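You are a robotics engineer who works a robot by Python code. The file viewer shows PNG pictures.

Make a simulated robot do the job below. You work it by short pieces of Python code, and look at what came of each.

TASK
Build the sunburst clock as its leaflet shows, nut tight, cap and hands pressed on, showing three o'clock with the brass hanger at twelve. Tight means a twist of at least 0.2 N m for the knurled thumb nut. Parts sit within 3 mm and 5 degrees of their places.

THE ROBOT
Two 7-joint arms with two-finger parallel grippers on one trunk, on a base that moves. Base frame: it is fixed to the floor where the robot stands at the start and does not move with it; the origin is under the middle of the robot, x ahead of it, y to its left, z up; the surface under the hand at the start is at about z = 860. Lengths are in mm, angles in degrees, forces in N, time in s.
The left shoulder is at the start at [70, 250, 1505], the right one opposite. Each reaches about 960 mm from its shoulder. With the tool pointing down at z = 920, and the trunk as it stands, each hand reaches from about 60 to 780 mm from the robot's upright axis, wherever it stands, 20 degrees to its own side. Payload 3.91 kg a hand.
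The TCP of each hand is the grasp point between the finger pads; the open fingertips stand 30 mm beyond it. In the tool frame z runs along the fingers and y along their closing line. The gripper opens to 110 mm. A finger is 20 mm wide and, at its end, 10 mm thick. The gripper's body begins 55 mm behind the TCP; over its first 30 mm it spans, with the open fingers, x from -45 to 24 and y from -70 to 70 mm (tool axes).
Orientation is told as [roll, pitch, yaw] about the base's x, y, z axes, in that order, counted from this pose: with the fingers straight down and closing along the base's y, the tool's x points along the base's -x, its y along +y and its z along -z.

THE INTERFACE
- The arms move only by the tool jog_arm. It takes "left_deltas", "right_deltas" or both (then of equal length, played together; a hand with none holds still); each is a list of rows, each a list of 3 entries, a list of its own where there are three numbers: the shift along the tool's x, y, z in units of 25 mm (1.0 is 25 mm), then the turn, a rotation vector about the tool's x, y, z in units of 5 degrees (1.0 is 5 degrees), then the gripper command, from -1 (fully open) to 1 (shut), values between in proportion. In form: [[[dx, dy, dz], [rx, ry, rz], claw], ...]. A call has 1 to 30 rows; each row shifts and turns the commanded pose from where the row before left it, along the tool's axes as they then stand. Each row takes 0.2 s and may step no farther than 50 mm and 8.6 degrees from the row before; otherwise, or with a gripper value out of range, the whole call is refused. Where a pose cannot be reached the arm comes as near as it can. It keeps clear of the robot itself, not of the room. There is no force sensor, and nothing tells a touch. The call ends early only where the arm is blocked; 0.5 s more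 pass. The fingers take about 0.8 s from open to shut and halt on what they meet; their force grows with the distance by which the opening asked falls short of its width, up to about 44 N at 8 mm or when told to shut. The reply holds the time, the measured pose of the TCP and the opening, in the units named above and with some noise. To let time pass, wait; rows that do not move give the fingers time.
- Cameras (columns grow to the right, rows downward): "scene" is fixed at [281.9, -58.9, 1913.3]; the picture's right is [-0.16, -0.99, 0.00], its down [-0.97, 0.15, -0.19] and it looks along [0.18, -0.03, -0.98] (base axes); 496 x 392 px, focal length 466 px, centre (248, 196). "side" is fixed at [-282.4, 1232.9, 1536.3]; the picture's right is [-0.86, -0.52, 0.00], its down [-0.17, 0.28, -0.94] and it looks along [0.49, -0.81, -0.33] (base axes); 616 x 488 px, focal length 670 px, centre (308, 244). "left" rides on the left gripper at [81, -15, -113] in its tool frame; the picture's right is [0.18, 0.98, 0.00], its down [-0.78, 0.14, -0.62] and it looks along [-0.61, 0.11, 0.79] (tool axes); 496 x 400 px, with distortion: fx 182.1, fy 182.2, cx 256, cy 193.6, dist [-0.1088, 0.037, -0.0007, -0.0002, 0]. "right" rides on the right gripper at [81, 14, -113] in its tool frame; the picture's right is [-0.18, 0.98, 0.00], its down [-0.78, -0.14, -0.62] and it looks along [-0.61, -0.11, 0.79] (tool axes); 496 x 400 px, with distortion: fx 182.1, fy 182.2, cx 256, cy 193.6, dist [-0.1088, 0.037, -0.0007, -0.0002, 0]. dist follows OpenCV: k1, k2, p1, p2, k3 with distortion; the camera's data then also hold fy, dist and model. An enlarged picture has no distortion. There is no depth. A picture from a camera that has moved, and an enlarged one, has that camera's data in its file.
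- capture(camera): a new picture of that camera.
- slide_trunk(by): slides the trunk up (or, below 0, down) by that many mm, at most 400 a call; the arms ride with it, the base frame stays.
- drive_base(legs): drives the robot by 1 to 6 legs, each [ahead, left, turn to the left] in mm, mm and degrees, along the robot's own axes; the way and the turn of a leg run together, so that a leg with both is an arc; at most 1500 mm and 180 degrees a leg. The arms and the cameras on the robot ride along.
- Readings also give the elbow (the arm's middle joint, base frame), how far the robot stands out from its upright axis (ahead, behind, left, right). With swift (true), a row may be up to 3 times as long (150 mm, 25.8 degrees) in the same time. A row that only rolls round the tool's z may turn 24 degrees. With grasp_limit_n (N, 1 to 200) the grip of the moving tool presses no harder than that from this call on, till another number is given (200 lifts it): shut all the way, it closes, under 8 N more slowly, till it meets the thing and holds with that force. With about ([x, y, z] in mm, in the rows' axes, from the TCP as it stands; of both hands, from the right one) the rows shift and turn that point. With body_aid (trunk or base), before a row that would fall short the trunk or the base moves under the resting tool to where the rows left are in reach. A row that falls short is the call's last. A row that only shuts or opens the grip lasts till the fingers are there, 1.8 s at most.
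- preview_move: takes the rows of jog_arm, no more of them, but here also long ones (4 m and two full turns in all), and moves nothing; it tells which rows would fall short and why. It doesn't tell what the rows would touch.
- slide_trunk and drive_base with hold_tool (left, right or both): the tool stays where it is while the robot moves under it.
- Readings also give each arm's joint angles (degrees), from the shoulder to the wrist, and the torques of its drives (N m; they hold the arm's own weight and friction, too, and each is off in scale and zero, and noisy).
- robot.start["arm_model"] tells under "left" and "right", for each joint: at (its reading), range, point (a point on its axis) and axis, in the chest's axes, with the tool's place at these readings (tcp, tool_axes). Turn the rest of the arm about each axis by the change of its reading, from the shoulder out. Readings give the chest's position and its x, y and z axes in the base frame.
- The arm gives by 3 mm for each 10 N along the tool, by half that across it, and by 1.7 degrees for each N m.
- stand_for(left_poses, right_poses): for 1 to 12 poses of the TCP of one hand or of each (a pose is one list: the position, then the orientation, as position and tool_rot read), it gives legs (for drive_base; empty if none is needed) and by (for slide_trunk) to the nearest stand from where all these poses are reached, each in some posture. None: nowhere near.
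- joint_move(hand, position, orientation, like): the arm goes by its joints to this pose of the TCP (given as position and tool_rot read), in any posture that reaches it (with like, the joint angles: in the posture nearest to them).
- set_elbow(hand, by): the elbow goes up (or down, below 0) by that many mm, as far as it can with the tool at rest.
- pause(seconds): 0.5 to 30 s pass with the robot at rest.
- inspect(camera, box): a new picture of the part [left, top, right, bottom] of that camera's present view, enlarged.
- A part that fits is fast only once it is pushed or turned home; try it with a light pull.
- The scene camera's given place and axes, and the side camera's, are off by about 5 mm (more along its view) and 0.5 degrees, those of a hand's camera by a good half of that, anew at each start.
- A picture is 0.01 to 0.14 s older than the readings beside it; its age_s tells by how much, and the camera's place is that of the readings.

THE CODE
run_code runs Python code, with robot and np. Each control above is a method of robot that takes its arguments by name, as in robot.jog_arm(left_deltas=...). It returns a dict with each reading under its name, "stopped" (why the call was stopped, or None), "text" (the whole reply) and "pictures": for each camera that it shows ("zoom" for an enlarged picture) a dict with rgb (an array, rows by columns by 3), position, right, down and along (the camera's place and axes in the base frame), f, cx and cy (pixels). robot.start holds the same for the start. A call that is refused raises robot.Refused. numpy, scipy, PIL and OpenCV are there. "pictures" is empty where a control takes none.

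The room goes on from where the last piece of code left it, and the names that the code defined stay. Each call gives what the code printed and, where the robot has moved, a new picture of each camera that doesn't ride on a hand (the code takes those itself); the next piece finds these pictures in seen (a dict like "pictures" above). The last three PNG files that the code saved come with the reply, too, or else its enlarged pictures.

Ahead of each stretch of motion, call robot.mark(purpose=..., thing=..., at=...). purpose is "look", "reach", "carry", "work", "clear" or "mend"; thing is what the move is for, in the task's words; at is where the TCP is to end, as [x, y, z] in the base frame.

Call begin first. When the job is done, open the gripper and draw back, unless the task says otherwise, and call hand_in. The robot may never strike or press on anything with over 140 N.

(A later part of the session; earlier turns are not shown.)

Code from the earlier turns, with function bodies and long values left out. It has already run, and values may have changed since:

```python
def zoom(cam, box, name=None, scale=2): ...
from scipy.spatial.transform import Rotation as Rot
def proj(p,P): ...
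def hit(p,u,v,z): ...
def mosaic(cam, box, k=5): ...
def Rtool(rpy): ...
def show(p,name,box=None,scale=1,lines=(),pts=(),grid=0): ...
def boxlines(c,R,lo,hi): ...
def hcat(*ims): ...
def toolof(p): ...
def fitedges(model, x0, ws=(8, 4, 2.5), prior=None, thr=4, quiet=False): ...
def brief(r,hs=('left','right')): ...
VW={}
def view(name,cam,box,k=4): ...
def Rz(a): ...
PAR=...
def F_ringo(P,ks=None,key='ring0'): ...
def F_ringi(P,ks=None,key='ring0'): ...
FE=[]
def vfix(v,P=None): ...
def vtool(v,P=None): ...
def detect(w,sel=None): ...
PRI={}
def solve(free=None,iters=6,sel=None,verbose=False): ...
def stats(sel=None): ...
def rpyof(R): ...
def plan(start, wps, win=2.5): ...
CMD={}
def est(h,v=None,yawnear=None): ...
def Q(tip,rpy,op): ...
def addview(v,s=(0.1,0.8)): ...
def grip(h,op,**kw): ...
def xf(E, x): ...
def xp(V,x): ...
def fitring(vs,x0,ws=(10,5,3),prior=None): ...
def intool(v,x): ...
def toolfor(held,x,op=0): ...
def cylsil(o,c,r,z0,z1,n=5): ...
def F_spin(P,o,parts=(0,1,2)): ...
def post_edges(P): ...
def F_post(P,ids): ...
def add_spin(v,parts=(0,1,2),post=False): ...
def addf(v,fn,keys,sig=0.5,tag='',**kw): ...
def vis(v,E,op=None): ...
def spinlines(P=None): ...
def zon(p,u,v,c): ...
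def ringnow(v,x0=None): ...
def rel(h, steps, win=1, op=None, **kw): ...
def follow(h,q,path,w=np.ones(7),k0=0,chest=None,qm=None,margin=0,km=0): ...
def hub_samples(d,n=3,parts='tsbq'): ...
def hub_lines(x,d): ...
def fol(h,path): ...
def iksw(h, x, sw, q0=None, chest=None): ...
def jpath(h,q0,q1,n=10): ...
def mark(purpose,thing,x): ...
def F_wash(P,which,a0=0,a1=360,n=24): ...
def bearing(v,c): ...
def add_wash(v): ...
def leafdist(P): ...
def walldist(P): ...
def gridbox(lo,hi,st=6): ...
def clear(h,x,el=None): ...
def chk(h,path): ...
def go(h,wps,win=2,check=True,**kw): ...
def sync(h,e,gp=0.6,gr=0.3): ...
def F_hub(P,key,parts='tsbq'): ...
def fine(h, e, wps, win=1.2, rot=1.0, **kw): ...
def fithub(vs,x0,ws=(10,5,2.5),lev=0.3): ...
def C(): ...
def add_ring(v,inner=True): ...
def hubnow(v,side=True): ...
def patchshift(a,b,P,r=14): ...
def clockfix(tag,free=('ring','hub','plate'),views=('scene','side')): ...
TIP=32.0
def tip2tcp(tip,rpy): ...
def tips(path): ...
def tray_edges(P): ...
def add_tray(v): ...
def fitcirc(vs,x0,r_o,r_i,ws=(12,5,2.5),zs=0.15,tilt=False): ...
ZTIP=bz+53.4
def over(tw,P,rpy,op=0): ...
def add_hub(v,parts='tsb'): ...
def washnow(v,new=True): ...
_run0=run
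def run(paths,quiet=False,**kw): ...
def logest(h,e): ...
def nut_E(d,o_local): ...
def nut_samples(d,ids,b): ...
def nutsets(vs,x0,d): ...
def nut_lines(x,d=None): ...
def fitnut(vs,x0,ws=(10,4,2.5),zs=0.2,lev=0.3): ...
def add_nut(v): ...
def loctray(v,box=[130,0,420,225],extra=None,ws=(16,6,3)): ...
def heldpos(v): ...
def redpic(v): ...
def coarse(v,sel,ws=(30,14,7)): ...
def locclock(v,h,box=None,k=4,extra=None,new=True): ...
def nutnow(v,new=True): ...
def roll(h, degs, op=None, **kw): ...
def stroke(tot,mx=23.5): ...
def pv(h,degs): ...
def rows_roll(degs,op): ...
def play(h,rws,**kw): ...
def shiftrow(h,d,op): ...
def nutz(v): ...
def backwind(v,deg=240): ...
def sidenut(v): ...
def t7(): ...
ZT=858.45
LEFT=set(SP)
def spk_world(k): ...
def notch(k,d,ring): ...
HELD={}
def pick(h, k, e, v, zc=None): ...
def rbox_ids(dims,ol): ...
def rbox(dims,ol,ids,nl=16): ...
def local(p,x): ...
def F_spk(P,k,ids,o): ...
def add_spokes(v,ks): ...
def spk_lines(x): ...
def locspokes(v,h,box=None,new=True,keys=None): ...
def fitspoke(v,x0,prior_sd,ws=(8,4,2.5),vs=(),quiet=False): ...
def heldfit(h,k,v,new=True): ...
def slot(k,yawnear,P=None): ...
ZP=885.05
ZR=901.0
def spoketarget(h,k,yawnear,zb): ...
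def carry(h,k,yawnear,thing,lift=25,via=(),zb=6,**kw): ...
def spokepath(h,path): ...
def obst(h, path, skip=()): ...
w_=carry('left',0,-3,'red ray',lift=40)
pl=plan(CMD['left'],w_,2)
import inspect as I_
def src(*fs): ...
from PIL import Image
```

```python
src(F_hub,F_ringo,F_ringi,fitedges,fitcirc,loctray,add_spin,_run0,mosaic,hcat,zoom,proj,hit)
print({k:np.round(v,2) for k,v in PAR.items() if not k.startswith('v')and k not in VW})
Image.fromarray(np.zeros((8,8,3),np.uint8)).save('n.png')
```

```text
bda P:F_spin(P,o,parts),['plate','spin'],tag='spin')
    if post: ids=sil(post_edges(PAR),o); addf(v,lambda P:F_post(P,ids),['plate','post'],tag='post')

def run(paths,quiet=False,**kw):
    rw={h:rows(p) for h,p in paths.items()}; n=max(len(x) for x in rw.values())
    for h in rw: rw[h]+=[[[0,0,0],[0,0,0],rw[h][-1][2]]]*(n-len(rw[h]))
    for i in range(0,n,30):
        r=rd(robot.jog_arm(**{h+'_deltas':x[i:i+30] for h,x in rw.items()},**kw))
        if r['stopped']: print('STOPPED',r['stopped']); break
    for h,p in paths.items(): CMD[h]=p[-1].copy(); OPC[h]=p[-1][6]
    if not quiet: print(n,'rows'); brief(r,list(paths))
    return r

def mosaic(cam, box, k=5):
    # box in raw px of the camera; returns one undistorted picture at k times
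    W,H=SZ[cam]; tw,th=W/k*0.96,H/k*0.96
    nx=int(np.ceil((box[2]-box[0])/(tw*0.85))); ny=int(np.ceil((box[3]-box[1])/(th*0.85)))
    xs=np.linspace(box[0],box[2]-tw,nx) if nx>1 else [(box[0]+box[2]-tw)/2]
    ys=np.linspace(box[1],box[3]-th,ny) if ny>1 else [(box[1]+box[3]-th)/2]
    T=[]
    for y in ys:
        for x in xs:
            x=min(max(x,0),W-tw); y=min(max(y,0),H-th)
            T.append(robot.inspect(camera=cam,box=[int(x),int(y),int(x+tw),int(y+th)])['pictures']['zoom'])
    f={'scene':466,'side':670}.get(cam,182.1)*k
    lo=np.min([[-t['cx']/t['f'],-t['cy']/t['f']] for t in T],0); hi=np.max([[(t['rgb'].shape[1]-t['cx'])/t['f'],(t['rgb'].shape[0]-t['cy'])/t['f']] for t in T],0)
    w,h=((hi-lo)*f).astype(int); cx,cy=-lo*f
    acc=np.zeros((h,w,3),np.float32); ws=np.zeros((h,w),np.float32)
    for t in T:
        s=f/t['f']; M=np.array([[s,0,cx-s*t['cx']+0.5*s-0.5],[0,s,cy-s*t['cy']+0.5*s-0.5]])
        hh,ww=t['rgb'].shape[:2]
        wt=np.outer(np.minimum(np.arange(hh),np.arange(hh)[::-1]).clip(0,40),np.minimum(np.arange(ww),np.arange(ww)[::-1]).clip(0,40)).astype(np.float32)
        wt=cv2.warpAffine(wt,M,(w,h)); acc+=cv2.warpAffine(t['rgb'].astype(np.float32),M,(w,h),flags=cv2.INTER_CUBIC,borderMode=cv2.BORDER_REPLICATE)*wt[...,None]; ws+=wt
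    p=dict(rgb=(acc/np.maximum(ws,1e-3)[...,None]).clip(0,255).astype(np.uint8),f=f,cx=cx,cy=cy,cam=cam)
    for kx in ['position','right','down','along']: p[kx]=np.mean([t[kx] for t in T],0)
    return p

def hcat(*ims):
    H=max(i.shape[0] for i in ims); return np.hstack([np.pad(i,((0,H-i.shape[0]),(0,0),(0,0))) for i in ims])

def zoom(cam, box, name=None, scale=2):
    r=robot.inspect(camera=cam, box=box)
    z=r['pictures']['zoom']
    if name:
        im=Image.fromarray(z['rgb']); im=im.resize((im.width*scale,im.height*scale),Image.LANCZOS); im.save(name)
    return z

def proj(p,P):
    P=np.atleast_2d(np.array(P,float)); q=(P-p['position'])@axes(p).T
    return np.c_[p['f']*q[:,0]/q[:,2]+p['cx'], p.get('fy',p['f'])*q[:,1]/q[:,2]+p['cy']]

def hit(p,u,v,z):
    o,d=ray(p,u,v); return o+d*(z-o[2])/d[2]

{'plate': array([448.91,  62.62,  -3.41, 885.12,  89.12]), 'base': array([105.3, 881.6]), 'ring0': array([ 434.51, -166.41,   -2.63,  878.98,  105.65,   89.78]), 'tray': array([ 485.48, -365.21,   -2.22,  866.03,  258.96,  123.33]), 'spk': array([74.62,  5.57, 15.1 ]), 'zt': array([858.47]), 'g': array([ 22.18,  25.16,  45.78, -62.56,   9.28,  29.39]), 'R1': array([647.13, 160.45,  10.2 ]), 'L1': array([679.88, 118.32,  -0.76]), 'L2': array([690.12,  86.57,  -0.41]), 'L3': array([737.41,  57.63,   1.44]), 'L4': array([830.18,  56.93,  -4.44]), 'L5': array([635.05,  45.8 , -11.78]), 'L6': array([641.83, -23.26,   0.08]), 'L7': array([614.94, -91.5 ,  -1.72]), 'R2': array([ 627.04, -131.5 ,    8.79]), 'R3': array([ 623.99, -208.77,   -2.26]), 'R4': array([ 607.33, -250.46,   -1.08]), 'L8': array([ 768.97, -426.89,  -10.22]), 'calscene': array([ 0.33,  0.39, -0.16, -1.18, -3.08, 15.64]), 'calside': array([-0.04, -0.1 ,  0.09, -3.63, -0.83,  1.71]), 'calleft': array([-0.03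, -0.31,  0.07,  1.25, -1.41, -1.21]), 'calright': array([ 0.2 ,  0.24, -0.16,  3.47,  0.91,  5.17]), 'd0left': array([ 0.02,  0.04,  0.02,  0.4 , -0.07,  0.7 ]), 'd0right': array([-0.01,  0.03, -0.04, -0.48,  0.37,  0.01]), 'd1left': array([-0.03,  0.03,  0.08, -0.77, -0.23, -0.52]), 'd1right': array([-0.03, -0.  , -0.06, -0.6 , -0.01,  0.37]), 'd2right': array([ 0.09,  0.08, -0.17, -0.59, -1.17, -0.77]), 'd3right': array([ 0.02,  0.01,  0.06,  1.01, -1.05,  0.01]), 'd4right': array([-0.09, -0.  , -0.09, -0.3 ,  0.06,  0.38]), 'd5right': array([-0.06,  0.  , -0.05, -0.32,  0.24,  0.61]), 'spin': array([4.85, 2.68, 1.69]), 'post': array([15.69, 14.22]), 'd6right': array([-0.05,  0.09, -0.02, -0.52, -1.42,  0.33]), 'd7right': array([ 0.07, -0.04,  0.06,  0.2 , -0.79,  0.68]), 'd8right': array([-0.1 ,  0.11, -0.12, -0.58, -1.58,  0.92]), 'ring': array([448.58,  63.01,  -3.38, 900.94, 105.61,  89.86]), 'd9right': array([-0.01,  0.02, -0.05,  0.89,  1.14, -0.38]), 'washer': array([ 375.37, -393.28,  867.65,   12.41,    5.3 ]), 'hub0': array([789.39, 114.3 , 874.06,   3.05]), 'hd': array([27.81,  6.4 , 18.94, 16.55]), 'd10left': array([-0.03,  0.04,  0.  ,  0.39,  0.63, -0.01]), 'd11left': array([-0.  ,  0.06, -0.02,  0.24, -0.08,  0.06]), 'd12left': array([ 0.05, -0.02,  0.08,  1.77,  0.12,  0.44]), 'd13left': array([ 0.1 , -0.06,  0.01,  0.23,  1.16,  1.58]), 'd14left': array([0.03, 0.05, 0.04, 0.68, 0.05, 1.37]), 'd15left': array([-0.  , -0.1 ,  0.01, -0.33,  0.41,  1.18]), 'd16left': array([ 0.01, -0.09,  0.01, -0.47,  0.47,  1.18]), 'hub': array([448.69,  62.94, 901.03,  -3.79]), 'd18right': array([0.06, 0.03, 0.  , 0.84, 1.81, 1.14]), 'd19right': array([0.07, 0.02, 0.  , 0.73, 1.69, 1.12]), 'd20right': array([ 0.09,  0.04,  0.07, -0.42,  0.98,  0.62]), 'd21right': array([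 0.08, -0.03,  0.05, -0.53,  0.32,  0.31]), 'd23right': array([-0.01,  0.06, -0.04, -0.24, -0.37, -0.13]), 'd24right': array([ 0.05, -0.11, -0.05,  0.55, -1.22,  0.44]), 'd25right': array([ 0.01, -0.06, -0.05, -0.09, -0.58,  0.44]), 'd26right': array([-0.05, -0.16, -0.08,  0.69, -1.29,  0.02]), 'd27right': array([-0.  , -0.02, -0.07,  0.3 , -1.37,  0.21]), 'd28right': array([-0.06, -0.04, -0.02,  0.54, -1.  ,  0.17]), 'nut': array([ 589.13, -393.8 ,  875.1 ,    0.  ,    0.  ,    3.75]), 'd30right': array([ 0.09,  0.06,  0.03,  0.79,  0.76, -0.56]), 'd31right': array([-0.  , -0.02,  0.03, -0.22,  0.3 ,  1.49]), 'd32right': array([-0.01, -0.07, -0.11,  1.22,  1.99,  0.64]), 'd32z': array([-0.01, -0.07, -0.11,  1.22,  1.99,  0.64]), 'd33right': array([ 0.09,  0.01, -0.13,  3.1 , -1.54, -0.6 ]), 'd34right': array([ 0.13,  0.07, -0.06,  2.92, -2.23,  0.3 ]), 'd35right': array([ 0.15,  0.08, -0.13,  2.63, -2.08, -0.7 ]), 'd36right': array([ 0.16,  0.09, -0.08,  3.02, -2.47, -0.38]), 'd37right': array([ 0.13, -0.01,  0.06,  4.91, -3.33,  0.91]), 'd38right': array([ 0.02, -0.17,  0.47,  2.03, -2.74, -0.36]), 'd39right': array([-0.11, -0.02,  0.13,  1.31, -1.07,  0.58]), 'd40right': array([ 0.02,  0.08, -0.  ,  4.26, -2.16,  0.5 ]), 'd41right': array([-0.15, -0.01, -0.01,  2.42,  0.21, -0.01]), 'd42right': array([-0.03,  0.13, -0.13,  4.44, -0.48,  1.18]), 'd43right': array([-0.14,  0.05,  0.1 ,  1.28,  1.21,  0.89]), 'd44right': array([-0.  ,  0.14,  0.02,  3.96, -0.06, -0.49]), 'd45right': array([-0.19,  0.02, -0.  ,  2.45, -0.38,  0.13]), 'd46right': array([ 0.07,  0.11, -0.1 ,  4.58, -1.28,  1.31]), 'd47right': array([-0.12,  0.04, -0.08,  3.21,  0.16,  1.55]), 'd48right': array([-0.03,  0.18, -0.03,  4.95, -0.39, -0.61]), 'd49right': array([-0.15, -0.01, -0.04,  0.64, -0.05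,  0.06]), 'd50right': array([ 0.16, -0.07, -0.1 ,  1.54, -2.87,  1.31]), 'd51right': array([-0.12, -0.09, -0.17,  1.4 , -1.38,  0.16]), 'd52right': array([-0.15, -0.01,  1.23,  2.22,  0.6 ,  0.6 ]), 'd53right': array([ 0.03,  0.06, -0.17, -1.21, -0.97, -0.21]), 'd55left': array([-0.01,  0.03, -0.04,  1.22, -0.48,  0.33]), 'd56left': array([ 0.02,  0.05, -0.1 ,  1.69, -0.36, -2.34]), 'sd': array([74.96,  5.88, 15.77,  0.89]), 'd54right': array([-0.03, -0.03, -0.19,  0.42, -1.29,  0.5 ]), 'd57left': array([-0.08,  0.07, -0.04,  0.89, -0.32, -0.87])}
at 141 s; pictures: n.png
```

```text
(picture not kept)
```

```python
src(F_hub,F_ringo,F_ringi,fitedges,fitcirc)
w_=carry('left',0,-3,'red ray',lift=40); pl=plan(CMD['left'],w_,2)
r=run({'left':pl})
view('58left','left',[100,0,410,240],4)
show(VW['58left'],'a.png',None,1)
```

```text
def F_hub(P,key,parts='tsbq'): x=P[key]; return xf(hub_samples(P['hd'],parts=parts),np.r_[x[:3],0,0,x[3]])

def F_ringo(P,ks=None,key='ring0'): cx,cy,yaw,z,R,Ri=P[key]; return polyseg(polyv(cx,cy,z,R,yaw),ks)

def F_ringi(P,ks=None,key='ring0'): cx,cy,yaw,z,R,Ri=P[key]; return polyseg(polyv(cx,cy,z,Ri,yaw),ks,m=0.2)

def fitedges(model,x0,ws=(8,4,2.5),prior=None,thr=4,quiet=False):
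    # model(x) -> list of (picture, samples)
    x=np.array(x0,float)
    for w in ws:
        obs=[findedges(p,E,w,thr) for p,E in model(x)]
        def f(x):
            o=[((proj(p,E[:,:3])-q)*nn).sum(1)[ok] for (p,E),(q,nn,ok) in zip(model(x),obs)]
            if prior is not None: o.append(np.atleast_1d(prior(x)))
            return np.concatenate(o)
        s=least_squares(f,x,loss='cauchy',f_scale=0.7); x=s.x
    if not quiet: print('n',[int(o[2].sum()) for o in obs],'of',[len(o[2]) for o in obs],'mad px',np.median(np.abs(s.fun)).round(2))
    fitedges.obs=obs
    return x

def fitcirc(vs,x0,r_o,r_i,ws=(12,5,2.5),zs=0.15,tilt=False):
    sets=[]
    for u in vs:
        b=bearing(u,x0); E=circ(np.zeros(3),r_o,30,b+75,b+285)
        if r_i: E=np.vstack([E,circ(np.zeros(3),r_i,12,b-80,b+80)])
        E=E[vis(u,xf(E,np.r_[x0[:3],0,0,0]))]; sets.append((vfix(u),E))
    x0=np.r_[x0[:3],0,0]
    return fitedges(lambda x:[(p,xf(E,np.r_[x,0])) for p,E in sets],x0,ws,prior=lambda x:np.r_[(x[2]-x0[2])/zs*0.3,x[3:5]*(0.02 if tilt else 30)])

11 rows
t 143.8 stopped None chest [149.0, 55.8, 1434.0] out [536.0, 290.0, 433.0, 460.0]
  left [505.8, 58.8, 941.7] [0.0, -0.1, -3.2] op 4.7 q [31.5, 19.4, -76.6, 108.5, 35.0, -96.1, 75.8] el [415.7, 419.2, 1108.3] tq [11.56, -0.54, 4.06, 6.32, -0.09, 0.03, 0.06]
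at 144 s; pictures: scene, side, a.png
```

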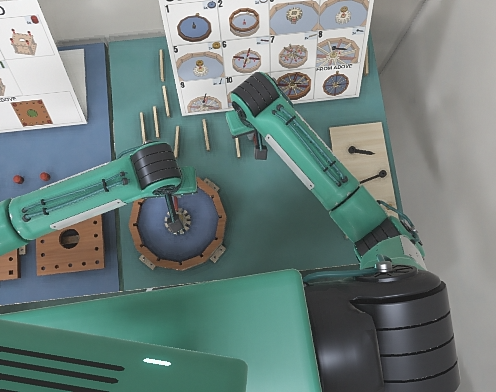

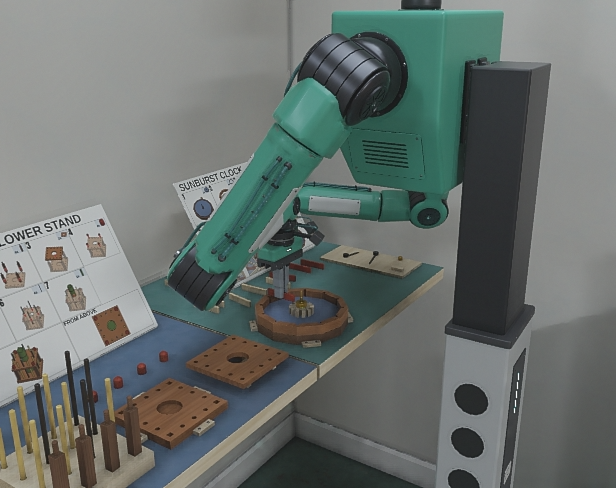

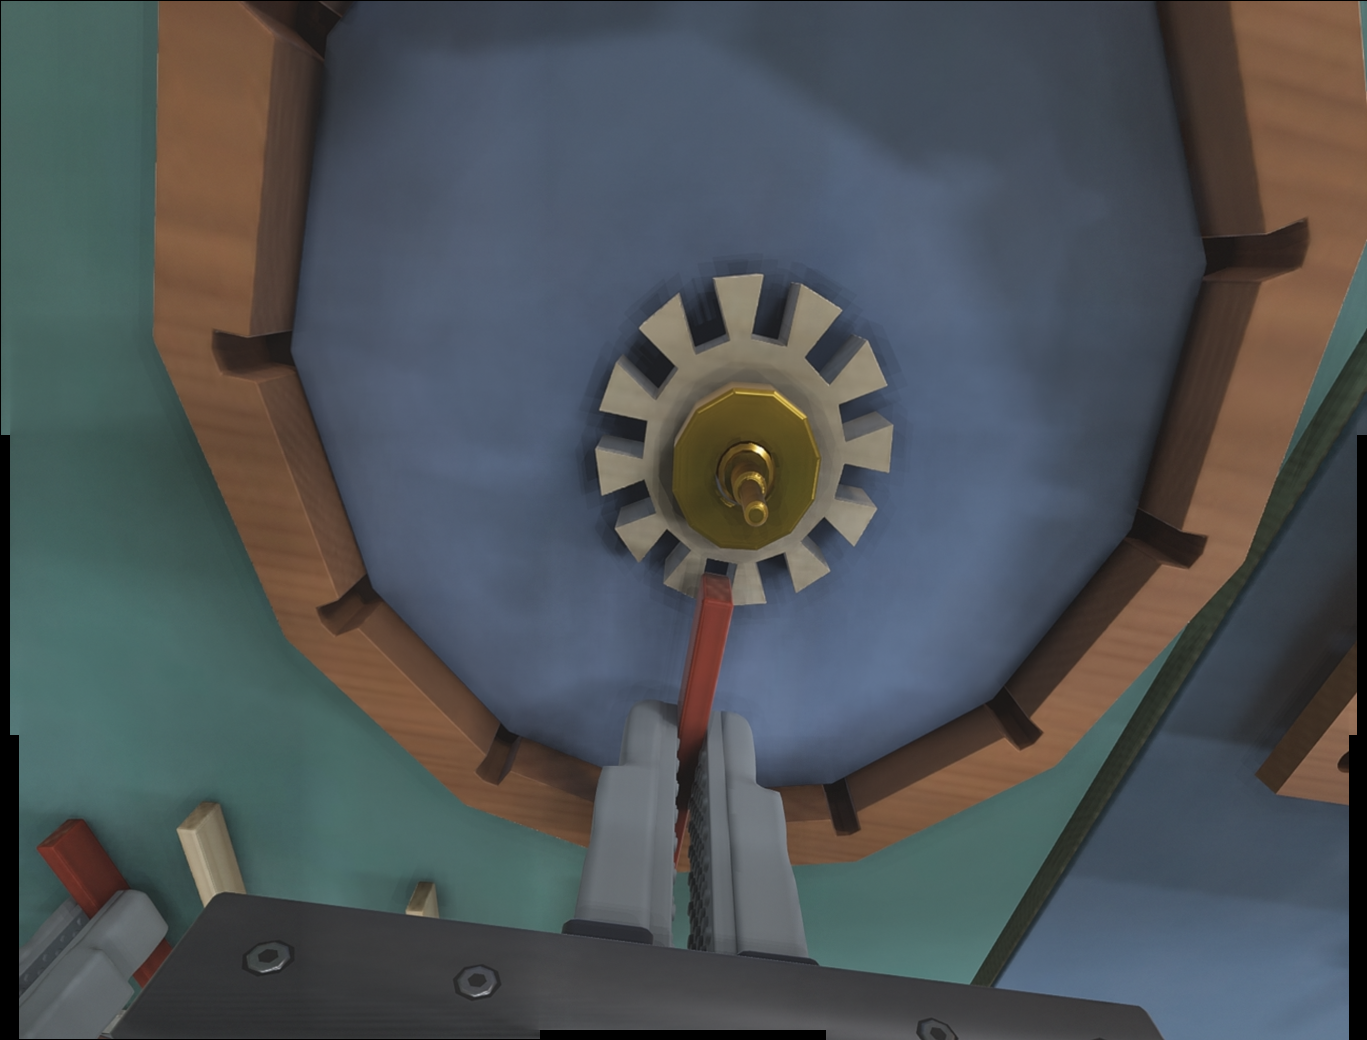

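```python
def held_world(h,v):
    c,R=vtool(v); t,Rh=HELD[h]; return np.r_[c+R@t,Rot.from_matrix(R@Rh).as_euler('xyz',degrees=True)]
def slotlines(k):
    hb,rg=PAR['hub'],PAR['ring']; L=[]
    for c,y,r0,r1 in((hb[:2],hb[3],27.8,18.98),(rg[:2],rg[2],87.5,94.85)):
        for j in range(12):
            a=np.radians(y-30*j); u=np.array([np.cos(a),np.sin(a)]); n=np.array([-u[1],u[0]])
            L.append((np.array([[*(c+r0*u+3.23*n),ZR],[*(c+r1*u+3.23*n),ZR],[*(c+r1*u-3.23*n),ZR],[*(c+r0*u-3.23*n),ZR]]),(0,255,255)))
    return L
def rayerr(x,k):
    c,y,u=slot(k,x[5]); n=np.array([-u[1],u[0]]); R=Rot.from_euler('xyz',x[3:6],degrees=True).as_matrix(); a=R[:,0]*np.sign(R[:2,0]@u); b=x[:3]-8*R[:,2]
    i_,o_=b-37.5*a,b+37.5*a
    print(' ray vs slot %d: radial %.2f, lateral inner %.2f outer %.2f, bottom over ring top inner %.2f outer %.2f, roll %.2f'%(k,(b[:2]-c)@u,(i_[:2]-c)@n,(o_[:2]-c)@n,i_[2]-ZR,o_[2]-ZR,x[3]))
def meas(h,k,v,new=True,sd=(1,0.3,0.3,0.1,0.3,0.3),box=None,upd=True,pic=True):
    e=locclock(v,h,box or [100,0,410,240],extra=lambda v:add_hub(v,'t'),new=new)
    x0=held_world(h,v); x,d=fitspoke(v,x0,list(sd),ws=(5,3,2)); print(' e-cmd',(e-CMD[h])[:6],'\n held change',d)
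    if upd: HELD[h]=intool(v,x)
    rayerr(x,k)
    if pic:
        p=vfix(v); q=proj(p,x[:3])[0]; b=[q[0]-170,q[1]-230,q[0]+170,q[1]+200]
        Image.fromarray(hcat(show(p,None,b,2),show(p,None,b,2,spk_lines(x)+slotlines(k)))).save(h+'.png')
    return e,x
e,x=meas('left',0,'58left',new=False)
show(vfix('58left'),'a.png',None,1,spk_lines(x)+slotlines(0))
```

```text
58left est [505.11  58.59 941.74  -0.01  -0.16  -3.14   0.  ] sd [0.03 0.04 0.06 0.06 0.08 0.04]
58left [('ringo', 51, 0.06), ('hub', 36, 0.27)]
n [29] of [29] mad px 0.1
 e-cmd [ 0.57 -0.76 -1.34 -0.19 -0.2   0.32] 
 held change [-0.03 -0.1  -0.26  0.37 -0.11 -0.03]
 ray vs slot 0: radial 0.73, lateral inner -1.08 outer -0.70, bottom over ring top inner 4.20 outer 4.60, roll 0.18
at 144 s; pictures: left.png, a.png
```

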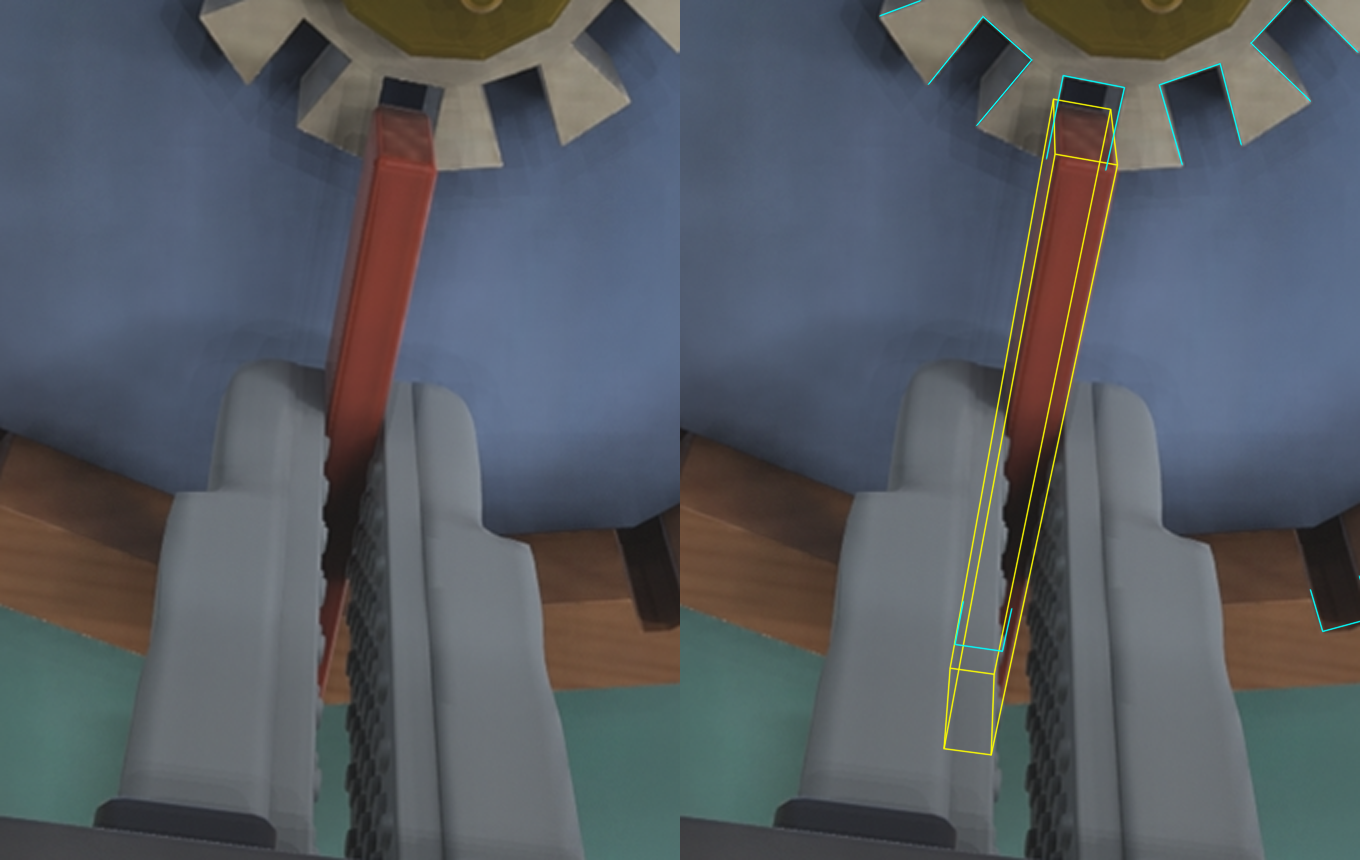

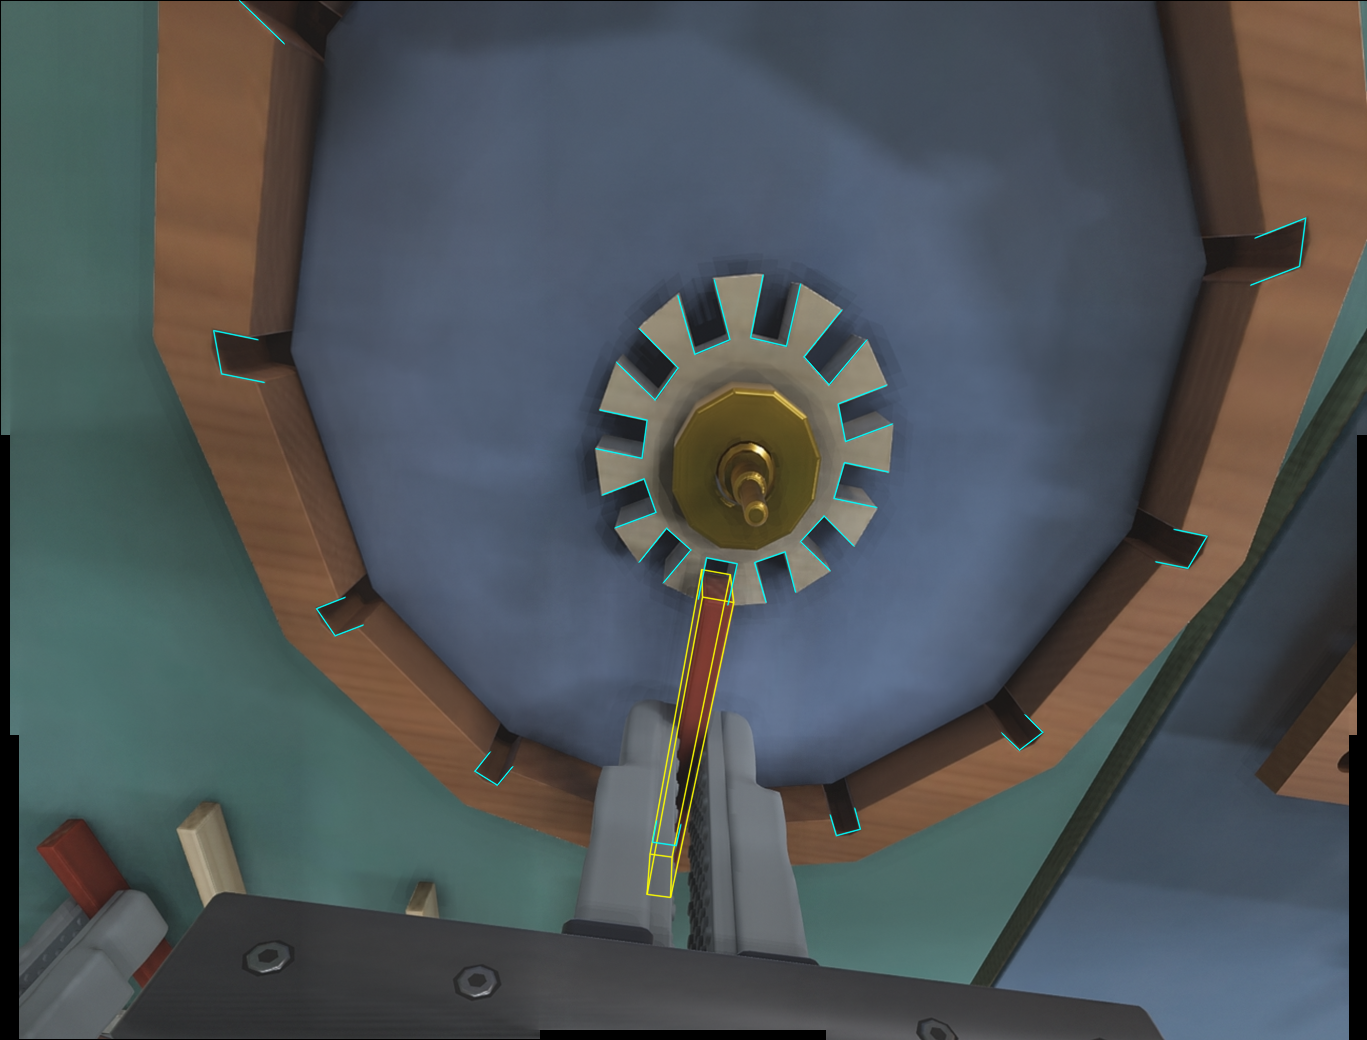

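```python
def enter(h,k,e,x,depth=3.0,dr=0.,dn=0.,mk=True):
    c,y,u=slot(k,x[5]); n=np.array([-u[1],u[0]]); c=c+dr*u+dn*n
    # keep the hand's roll, level the ray lengthwise
    def T(zb):
        t=toolfor(HELD[h],np.array([c[0],c[1],zb+8,x[3]*0.5,0,y])); t[5]+=360*round((e[5]-t[5])/360); return t
    z0=x[2]-8; w=[]
    if z0>ZR+1.8: w.append((T(ZR+1.5),3))
    elif z0>ZR+0.3: w.append((T(z0),2))
    w.append((T(ZR-depth),3))
    return fine(h,e,w,win=0.8,quiet=True)
r=enter('left',0,e,x); brief(r,['left'])
e,x=meas('left',0,'59left')
```

```text
t 144.9 stopped None chest [148.1, 54.8, 1433.8] out [535.0, 290.0, 433.0, 460.0]
  left [504.1, 58.0, 937.6] [0.2, 0.2, -3.6] op 4.7 q [31.3, 19.3, -76.8, 107.7, 35.1, -95.6, 75.1] el [418.7, 419.3, 1109.0] tq [11.0, -1.38, 3.64, 4.85, 0.09, 0.26, 0.08]
59left est [504.73  58.87 936.43   0.2    0.29  -3.48   0.  ] sd [0.03 0.04 0.06 0.05 0.08 0.04]
59left [('ringo', 51, 0.07), ('hub', 36, 0.21)]
n [29] of [29] mad px 0.17
 e-cmd [ 0.67 -1.47  0.74  0.11 -0.06  0.26] 
 held change [-0.39  0.02 -0.23  0.11  0.06 -0.  ]
 ray vs slot 0: radial -0.35, lateral inner -0.42 outer -0.51, bottom over ring top inner -1.01 outer -1.27, roll 0.51
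at 145 s; pictures: scene, side, left.png
```

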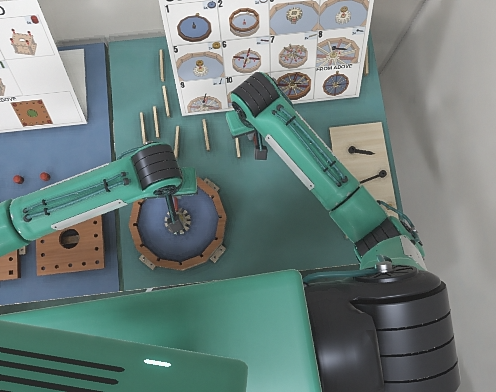

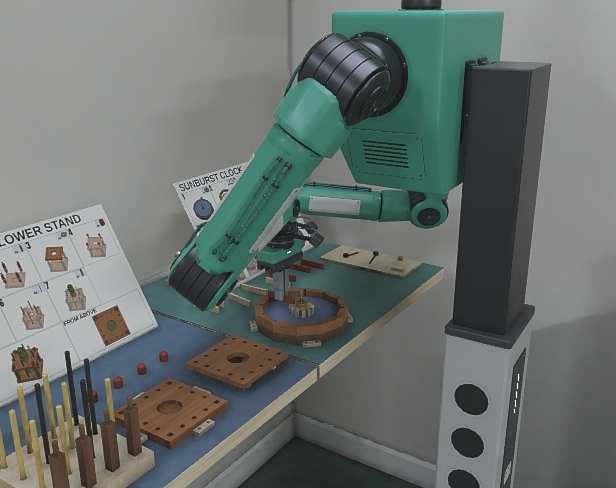

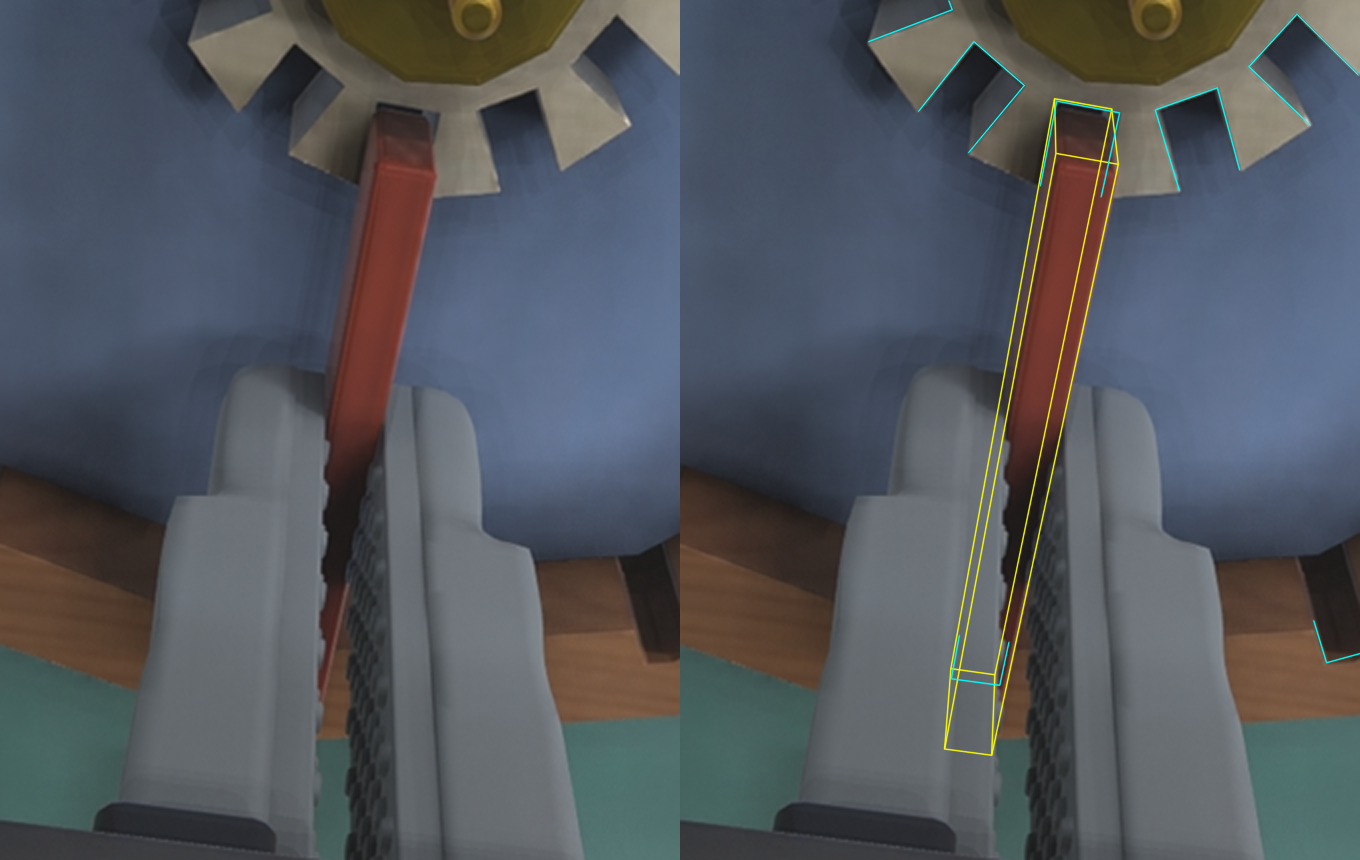

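```python
p=vfix('59left'); q=proj(p,[C()[0]+22,C()[1]-1.3,ZR])[0]
view('59z','left',[215,100,300,170],6); a=show(VW['59z'],None,None,2)
view('59side','side',[245,275,360,352],6); b=show(vfix('59side'),None,None,1.5)
Image.fromarray(a).save('a.png'); Image.fromarray(b).save('b.png')
```

```text
at 145 s; pictures: a.png, b.png
```

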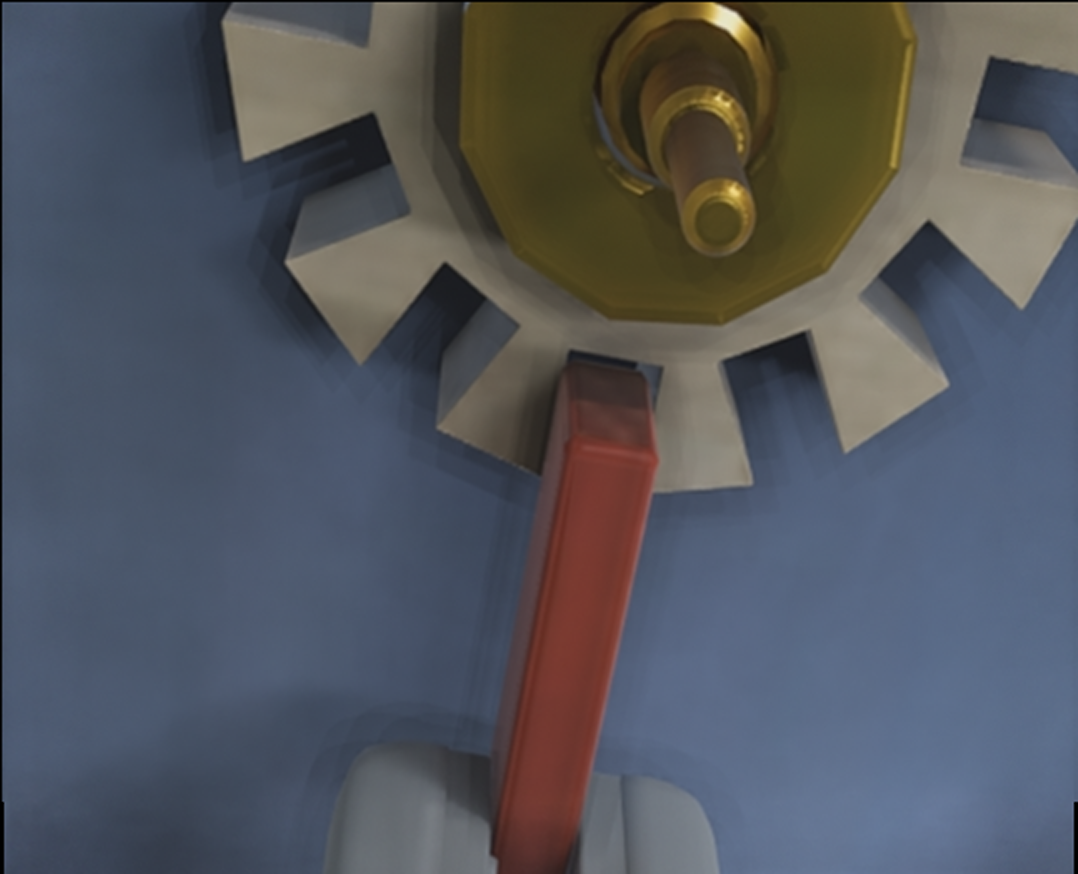

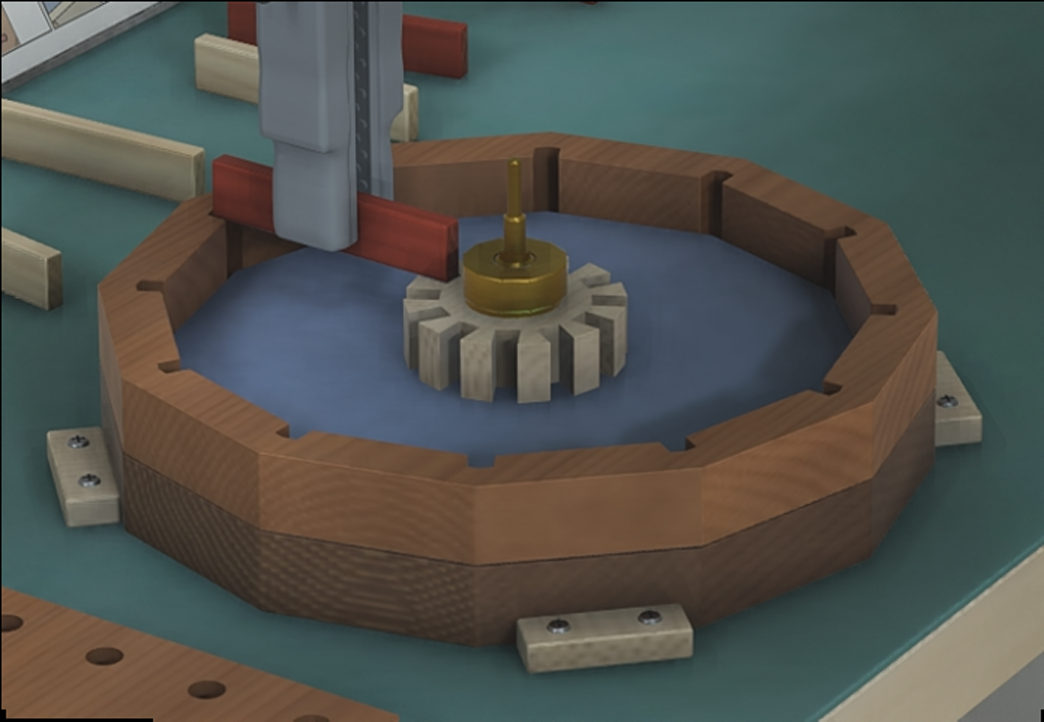

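```python
HELD['left']=(np.array([-0.92,0.1,28.0]),HELD['left'][1])
r=rel('left',[([0.04,0.75,0.9],1),([0.04,0.75,-2.5],3)],win=0.5,quiet=True); brief(r,['left'])
e,x=meas('left',0,'60left',upd=False,sd=(0.1,0.2,0.1,0.1,0.3,0.3))
```

```text
t 145.8 stopped None chest [148.3, 54.6, 1433.6] out [536.0, 290.0, 433.0, 460.0]
  left [505.3, 59.4, 932.6] [0.2, 0.6, -3.5] op 4.7 q [31.2, 19.4, -76.8, 107.2, 35.2, -95.2, 74.8] el [419.3, 420.6, 1107.1] tq [11.45, -1.16, 3.96, 6.41, -0.12, 0.04, 0.11]
60left est [505.03  59.35 932.87   0.19   0.54  -3.56   0.  ] sd [0.03 0.04 0.07 0.05 0.08 0.04]
60left [('ringo', 49, 0.09), ('hub', 36, 0.12)]
n [28] of [29] mad px 0.14
 e-cmd [ 0.93 -1.75 -0.32  0.1   0.19  0.19] 
 held change [ 0.28 -0.12  0.03  0.02 -0.13 -0.11]
 ray vs slot 0: radial 0.49, lateral inner 0.10 outer -0.23, bottom over ring top inner -3.90 outer -4.31, roll 0.52
at 146 s; pictures: scene, side, left.png
```

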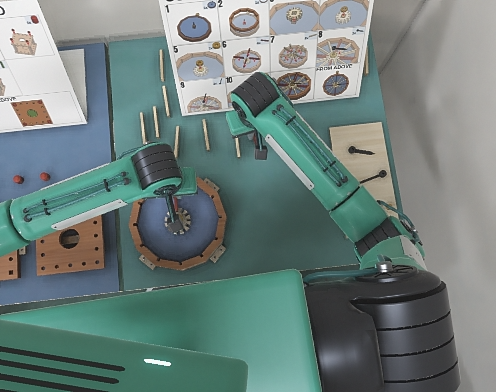

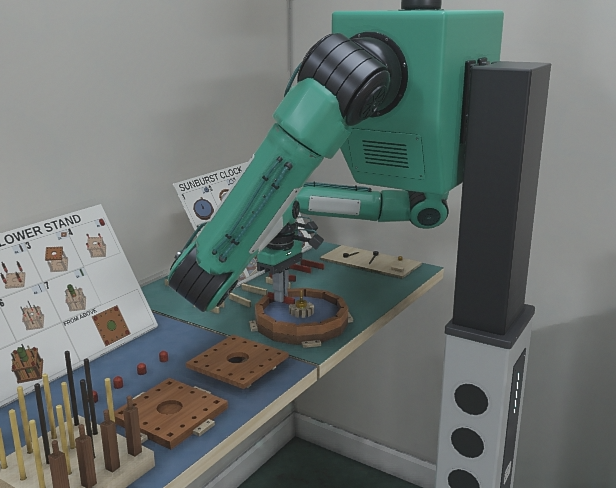

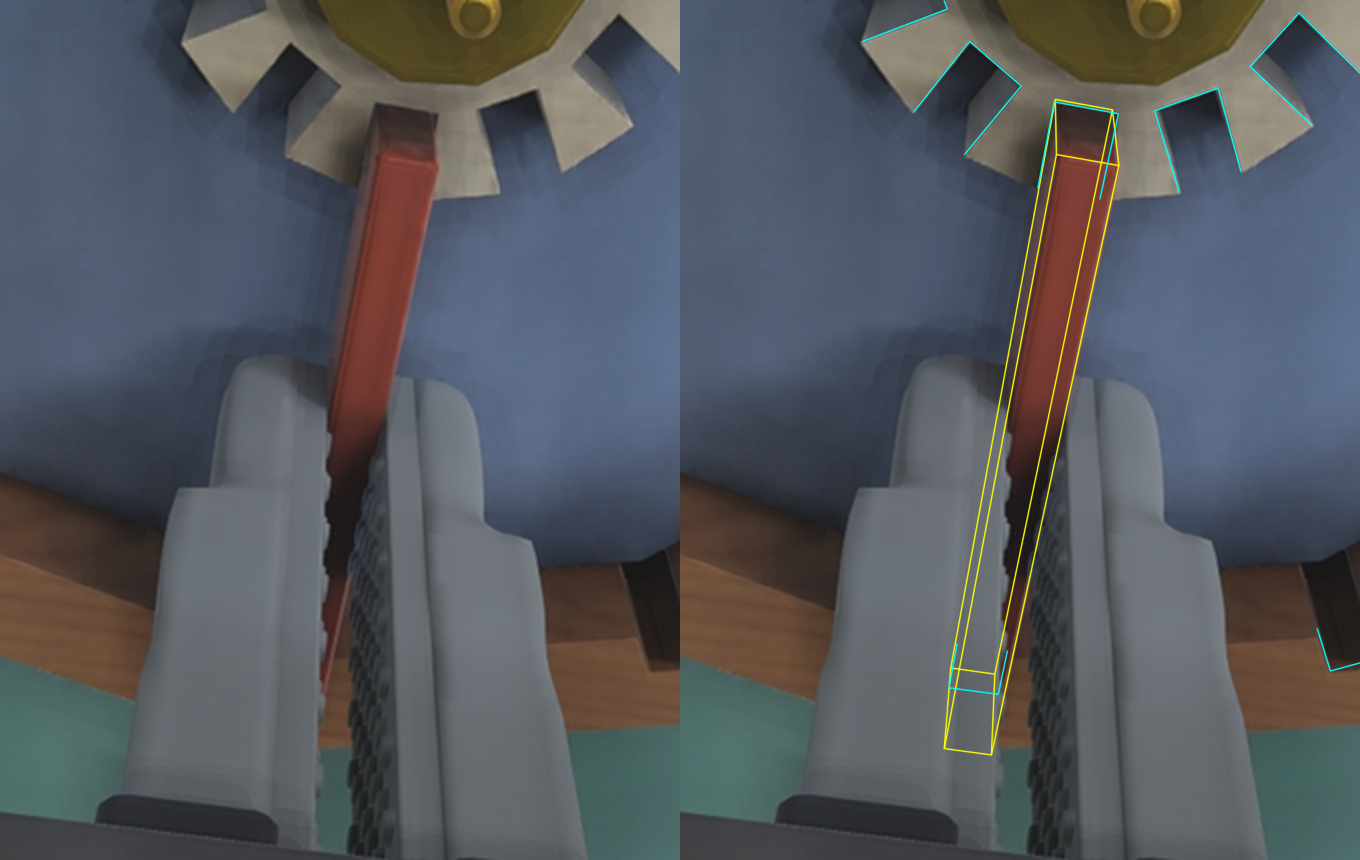

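```python
def home(h,k,e,x,thing,extra=1.5,v=7):
    d=x[2]-8-ZP+extra; mark('work',thing,CMD[h][:3]-[0,0,d]); r=rel(h,[([0,0,-d+3],v),([0,0,-d],3)],win=0.8,quiet=True); brief(r,[h]); return r
r=home('left',0,e,x,'red ray')
e,x=meas('left',0,'61left',upd=False,sd=(0.3,0.2,0.5,0.1,0.3,0.3))
```

```text
t 147.1 stopped None chest [147.9, 54.5, 1433.7] out [535.0, 290.0, 433.0, 461.0]
  left [504.3, 57.6, 920.5] [0.1, 0.3, -3.6] op 4.7 q [30.6, 19.4, -77.2, 105.9, 34.3, -93.6, 74.2] el [412.6, 419.0, 1105.0] tq [10.49, 0.26, 3.52, 5.0, -0.21, -0.17, 0.13]
61left est [505.22  59.2  921.25   0.2    0.44  -3.54   0.  ] sd [0.03 0.04 0.07 0.04 0.07 0.03]
61left [('ringo', 46, 0.18), ('hub', 36, 0.09)]
n [22] of [29] mad px 0.2
 e-cmd [ 1.12 -1.89  1.41  0.11  0.09  0.2 ] 
 held change [ 0.61 -0.39  2.88 -0.05  0.1  -0.48]
 ray vs slot 0: radial 1.07, lateral inner -0.10 outer -0.89, bottom over ring top inner -12.58 outer -13.17, roll 0.45
at 147 s; pictures: scene, side, left.png
```

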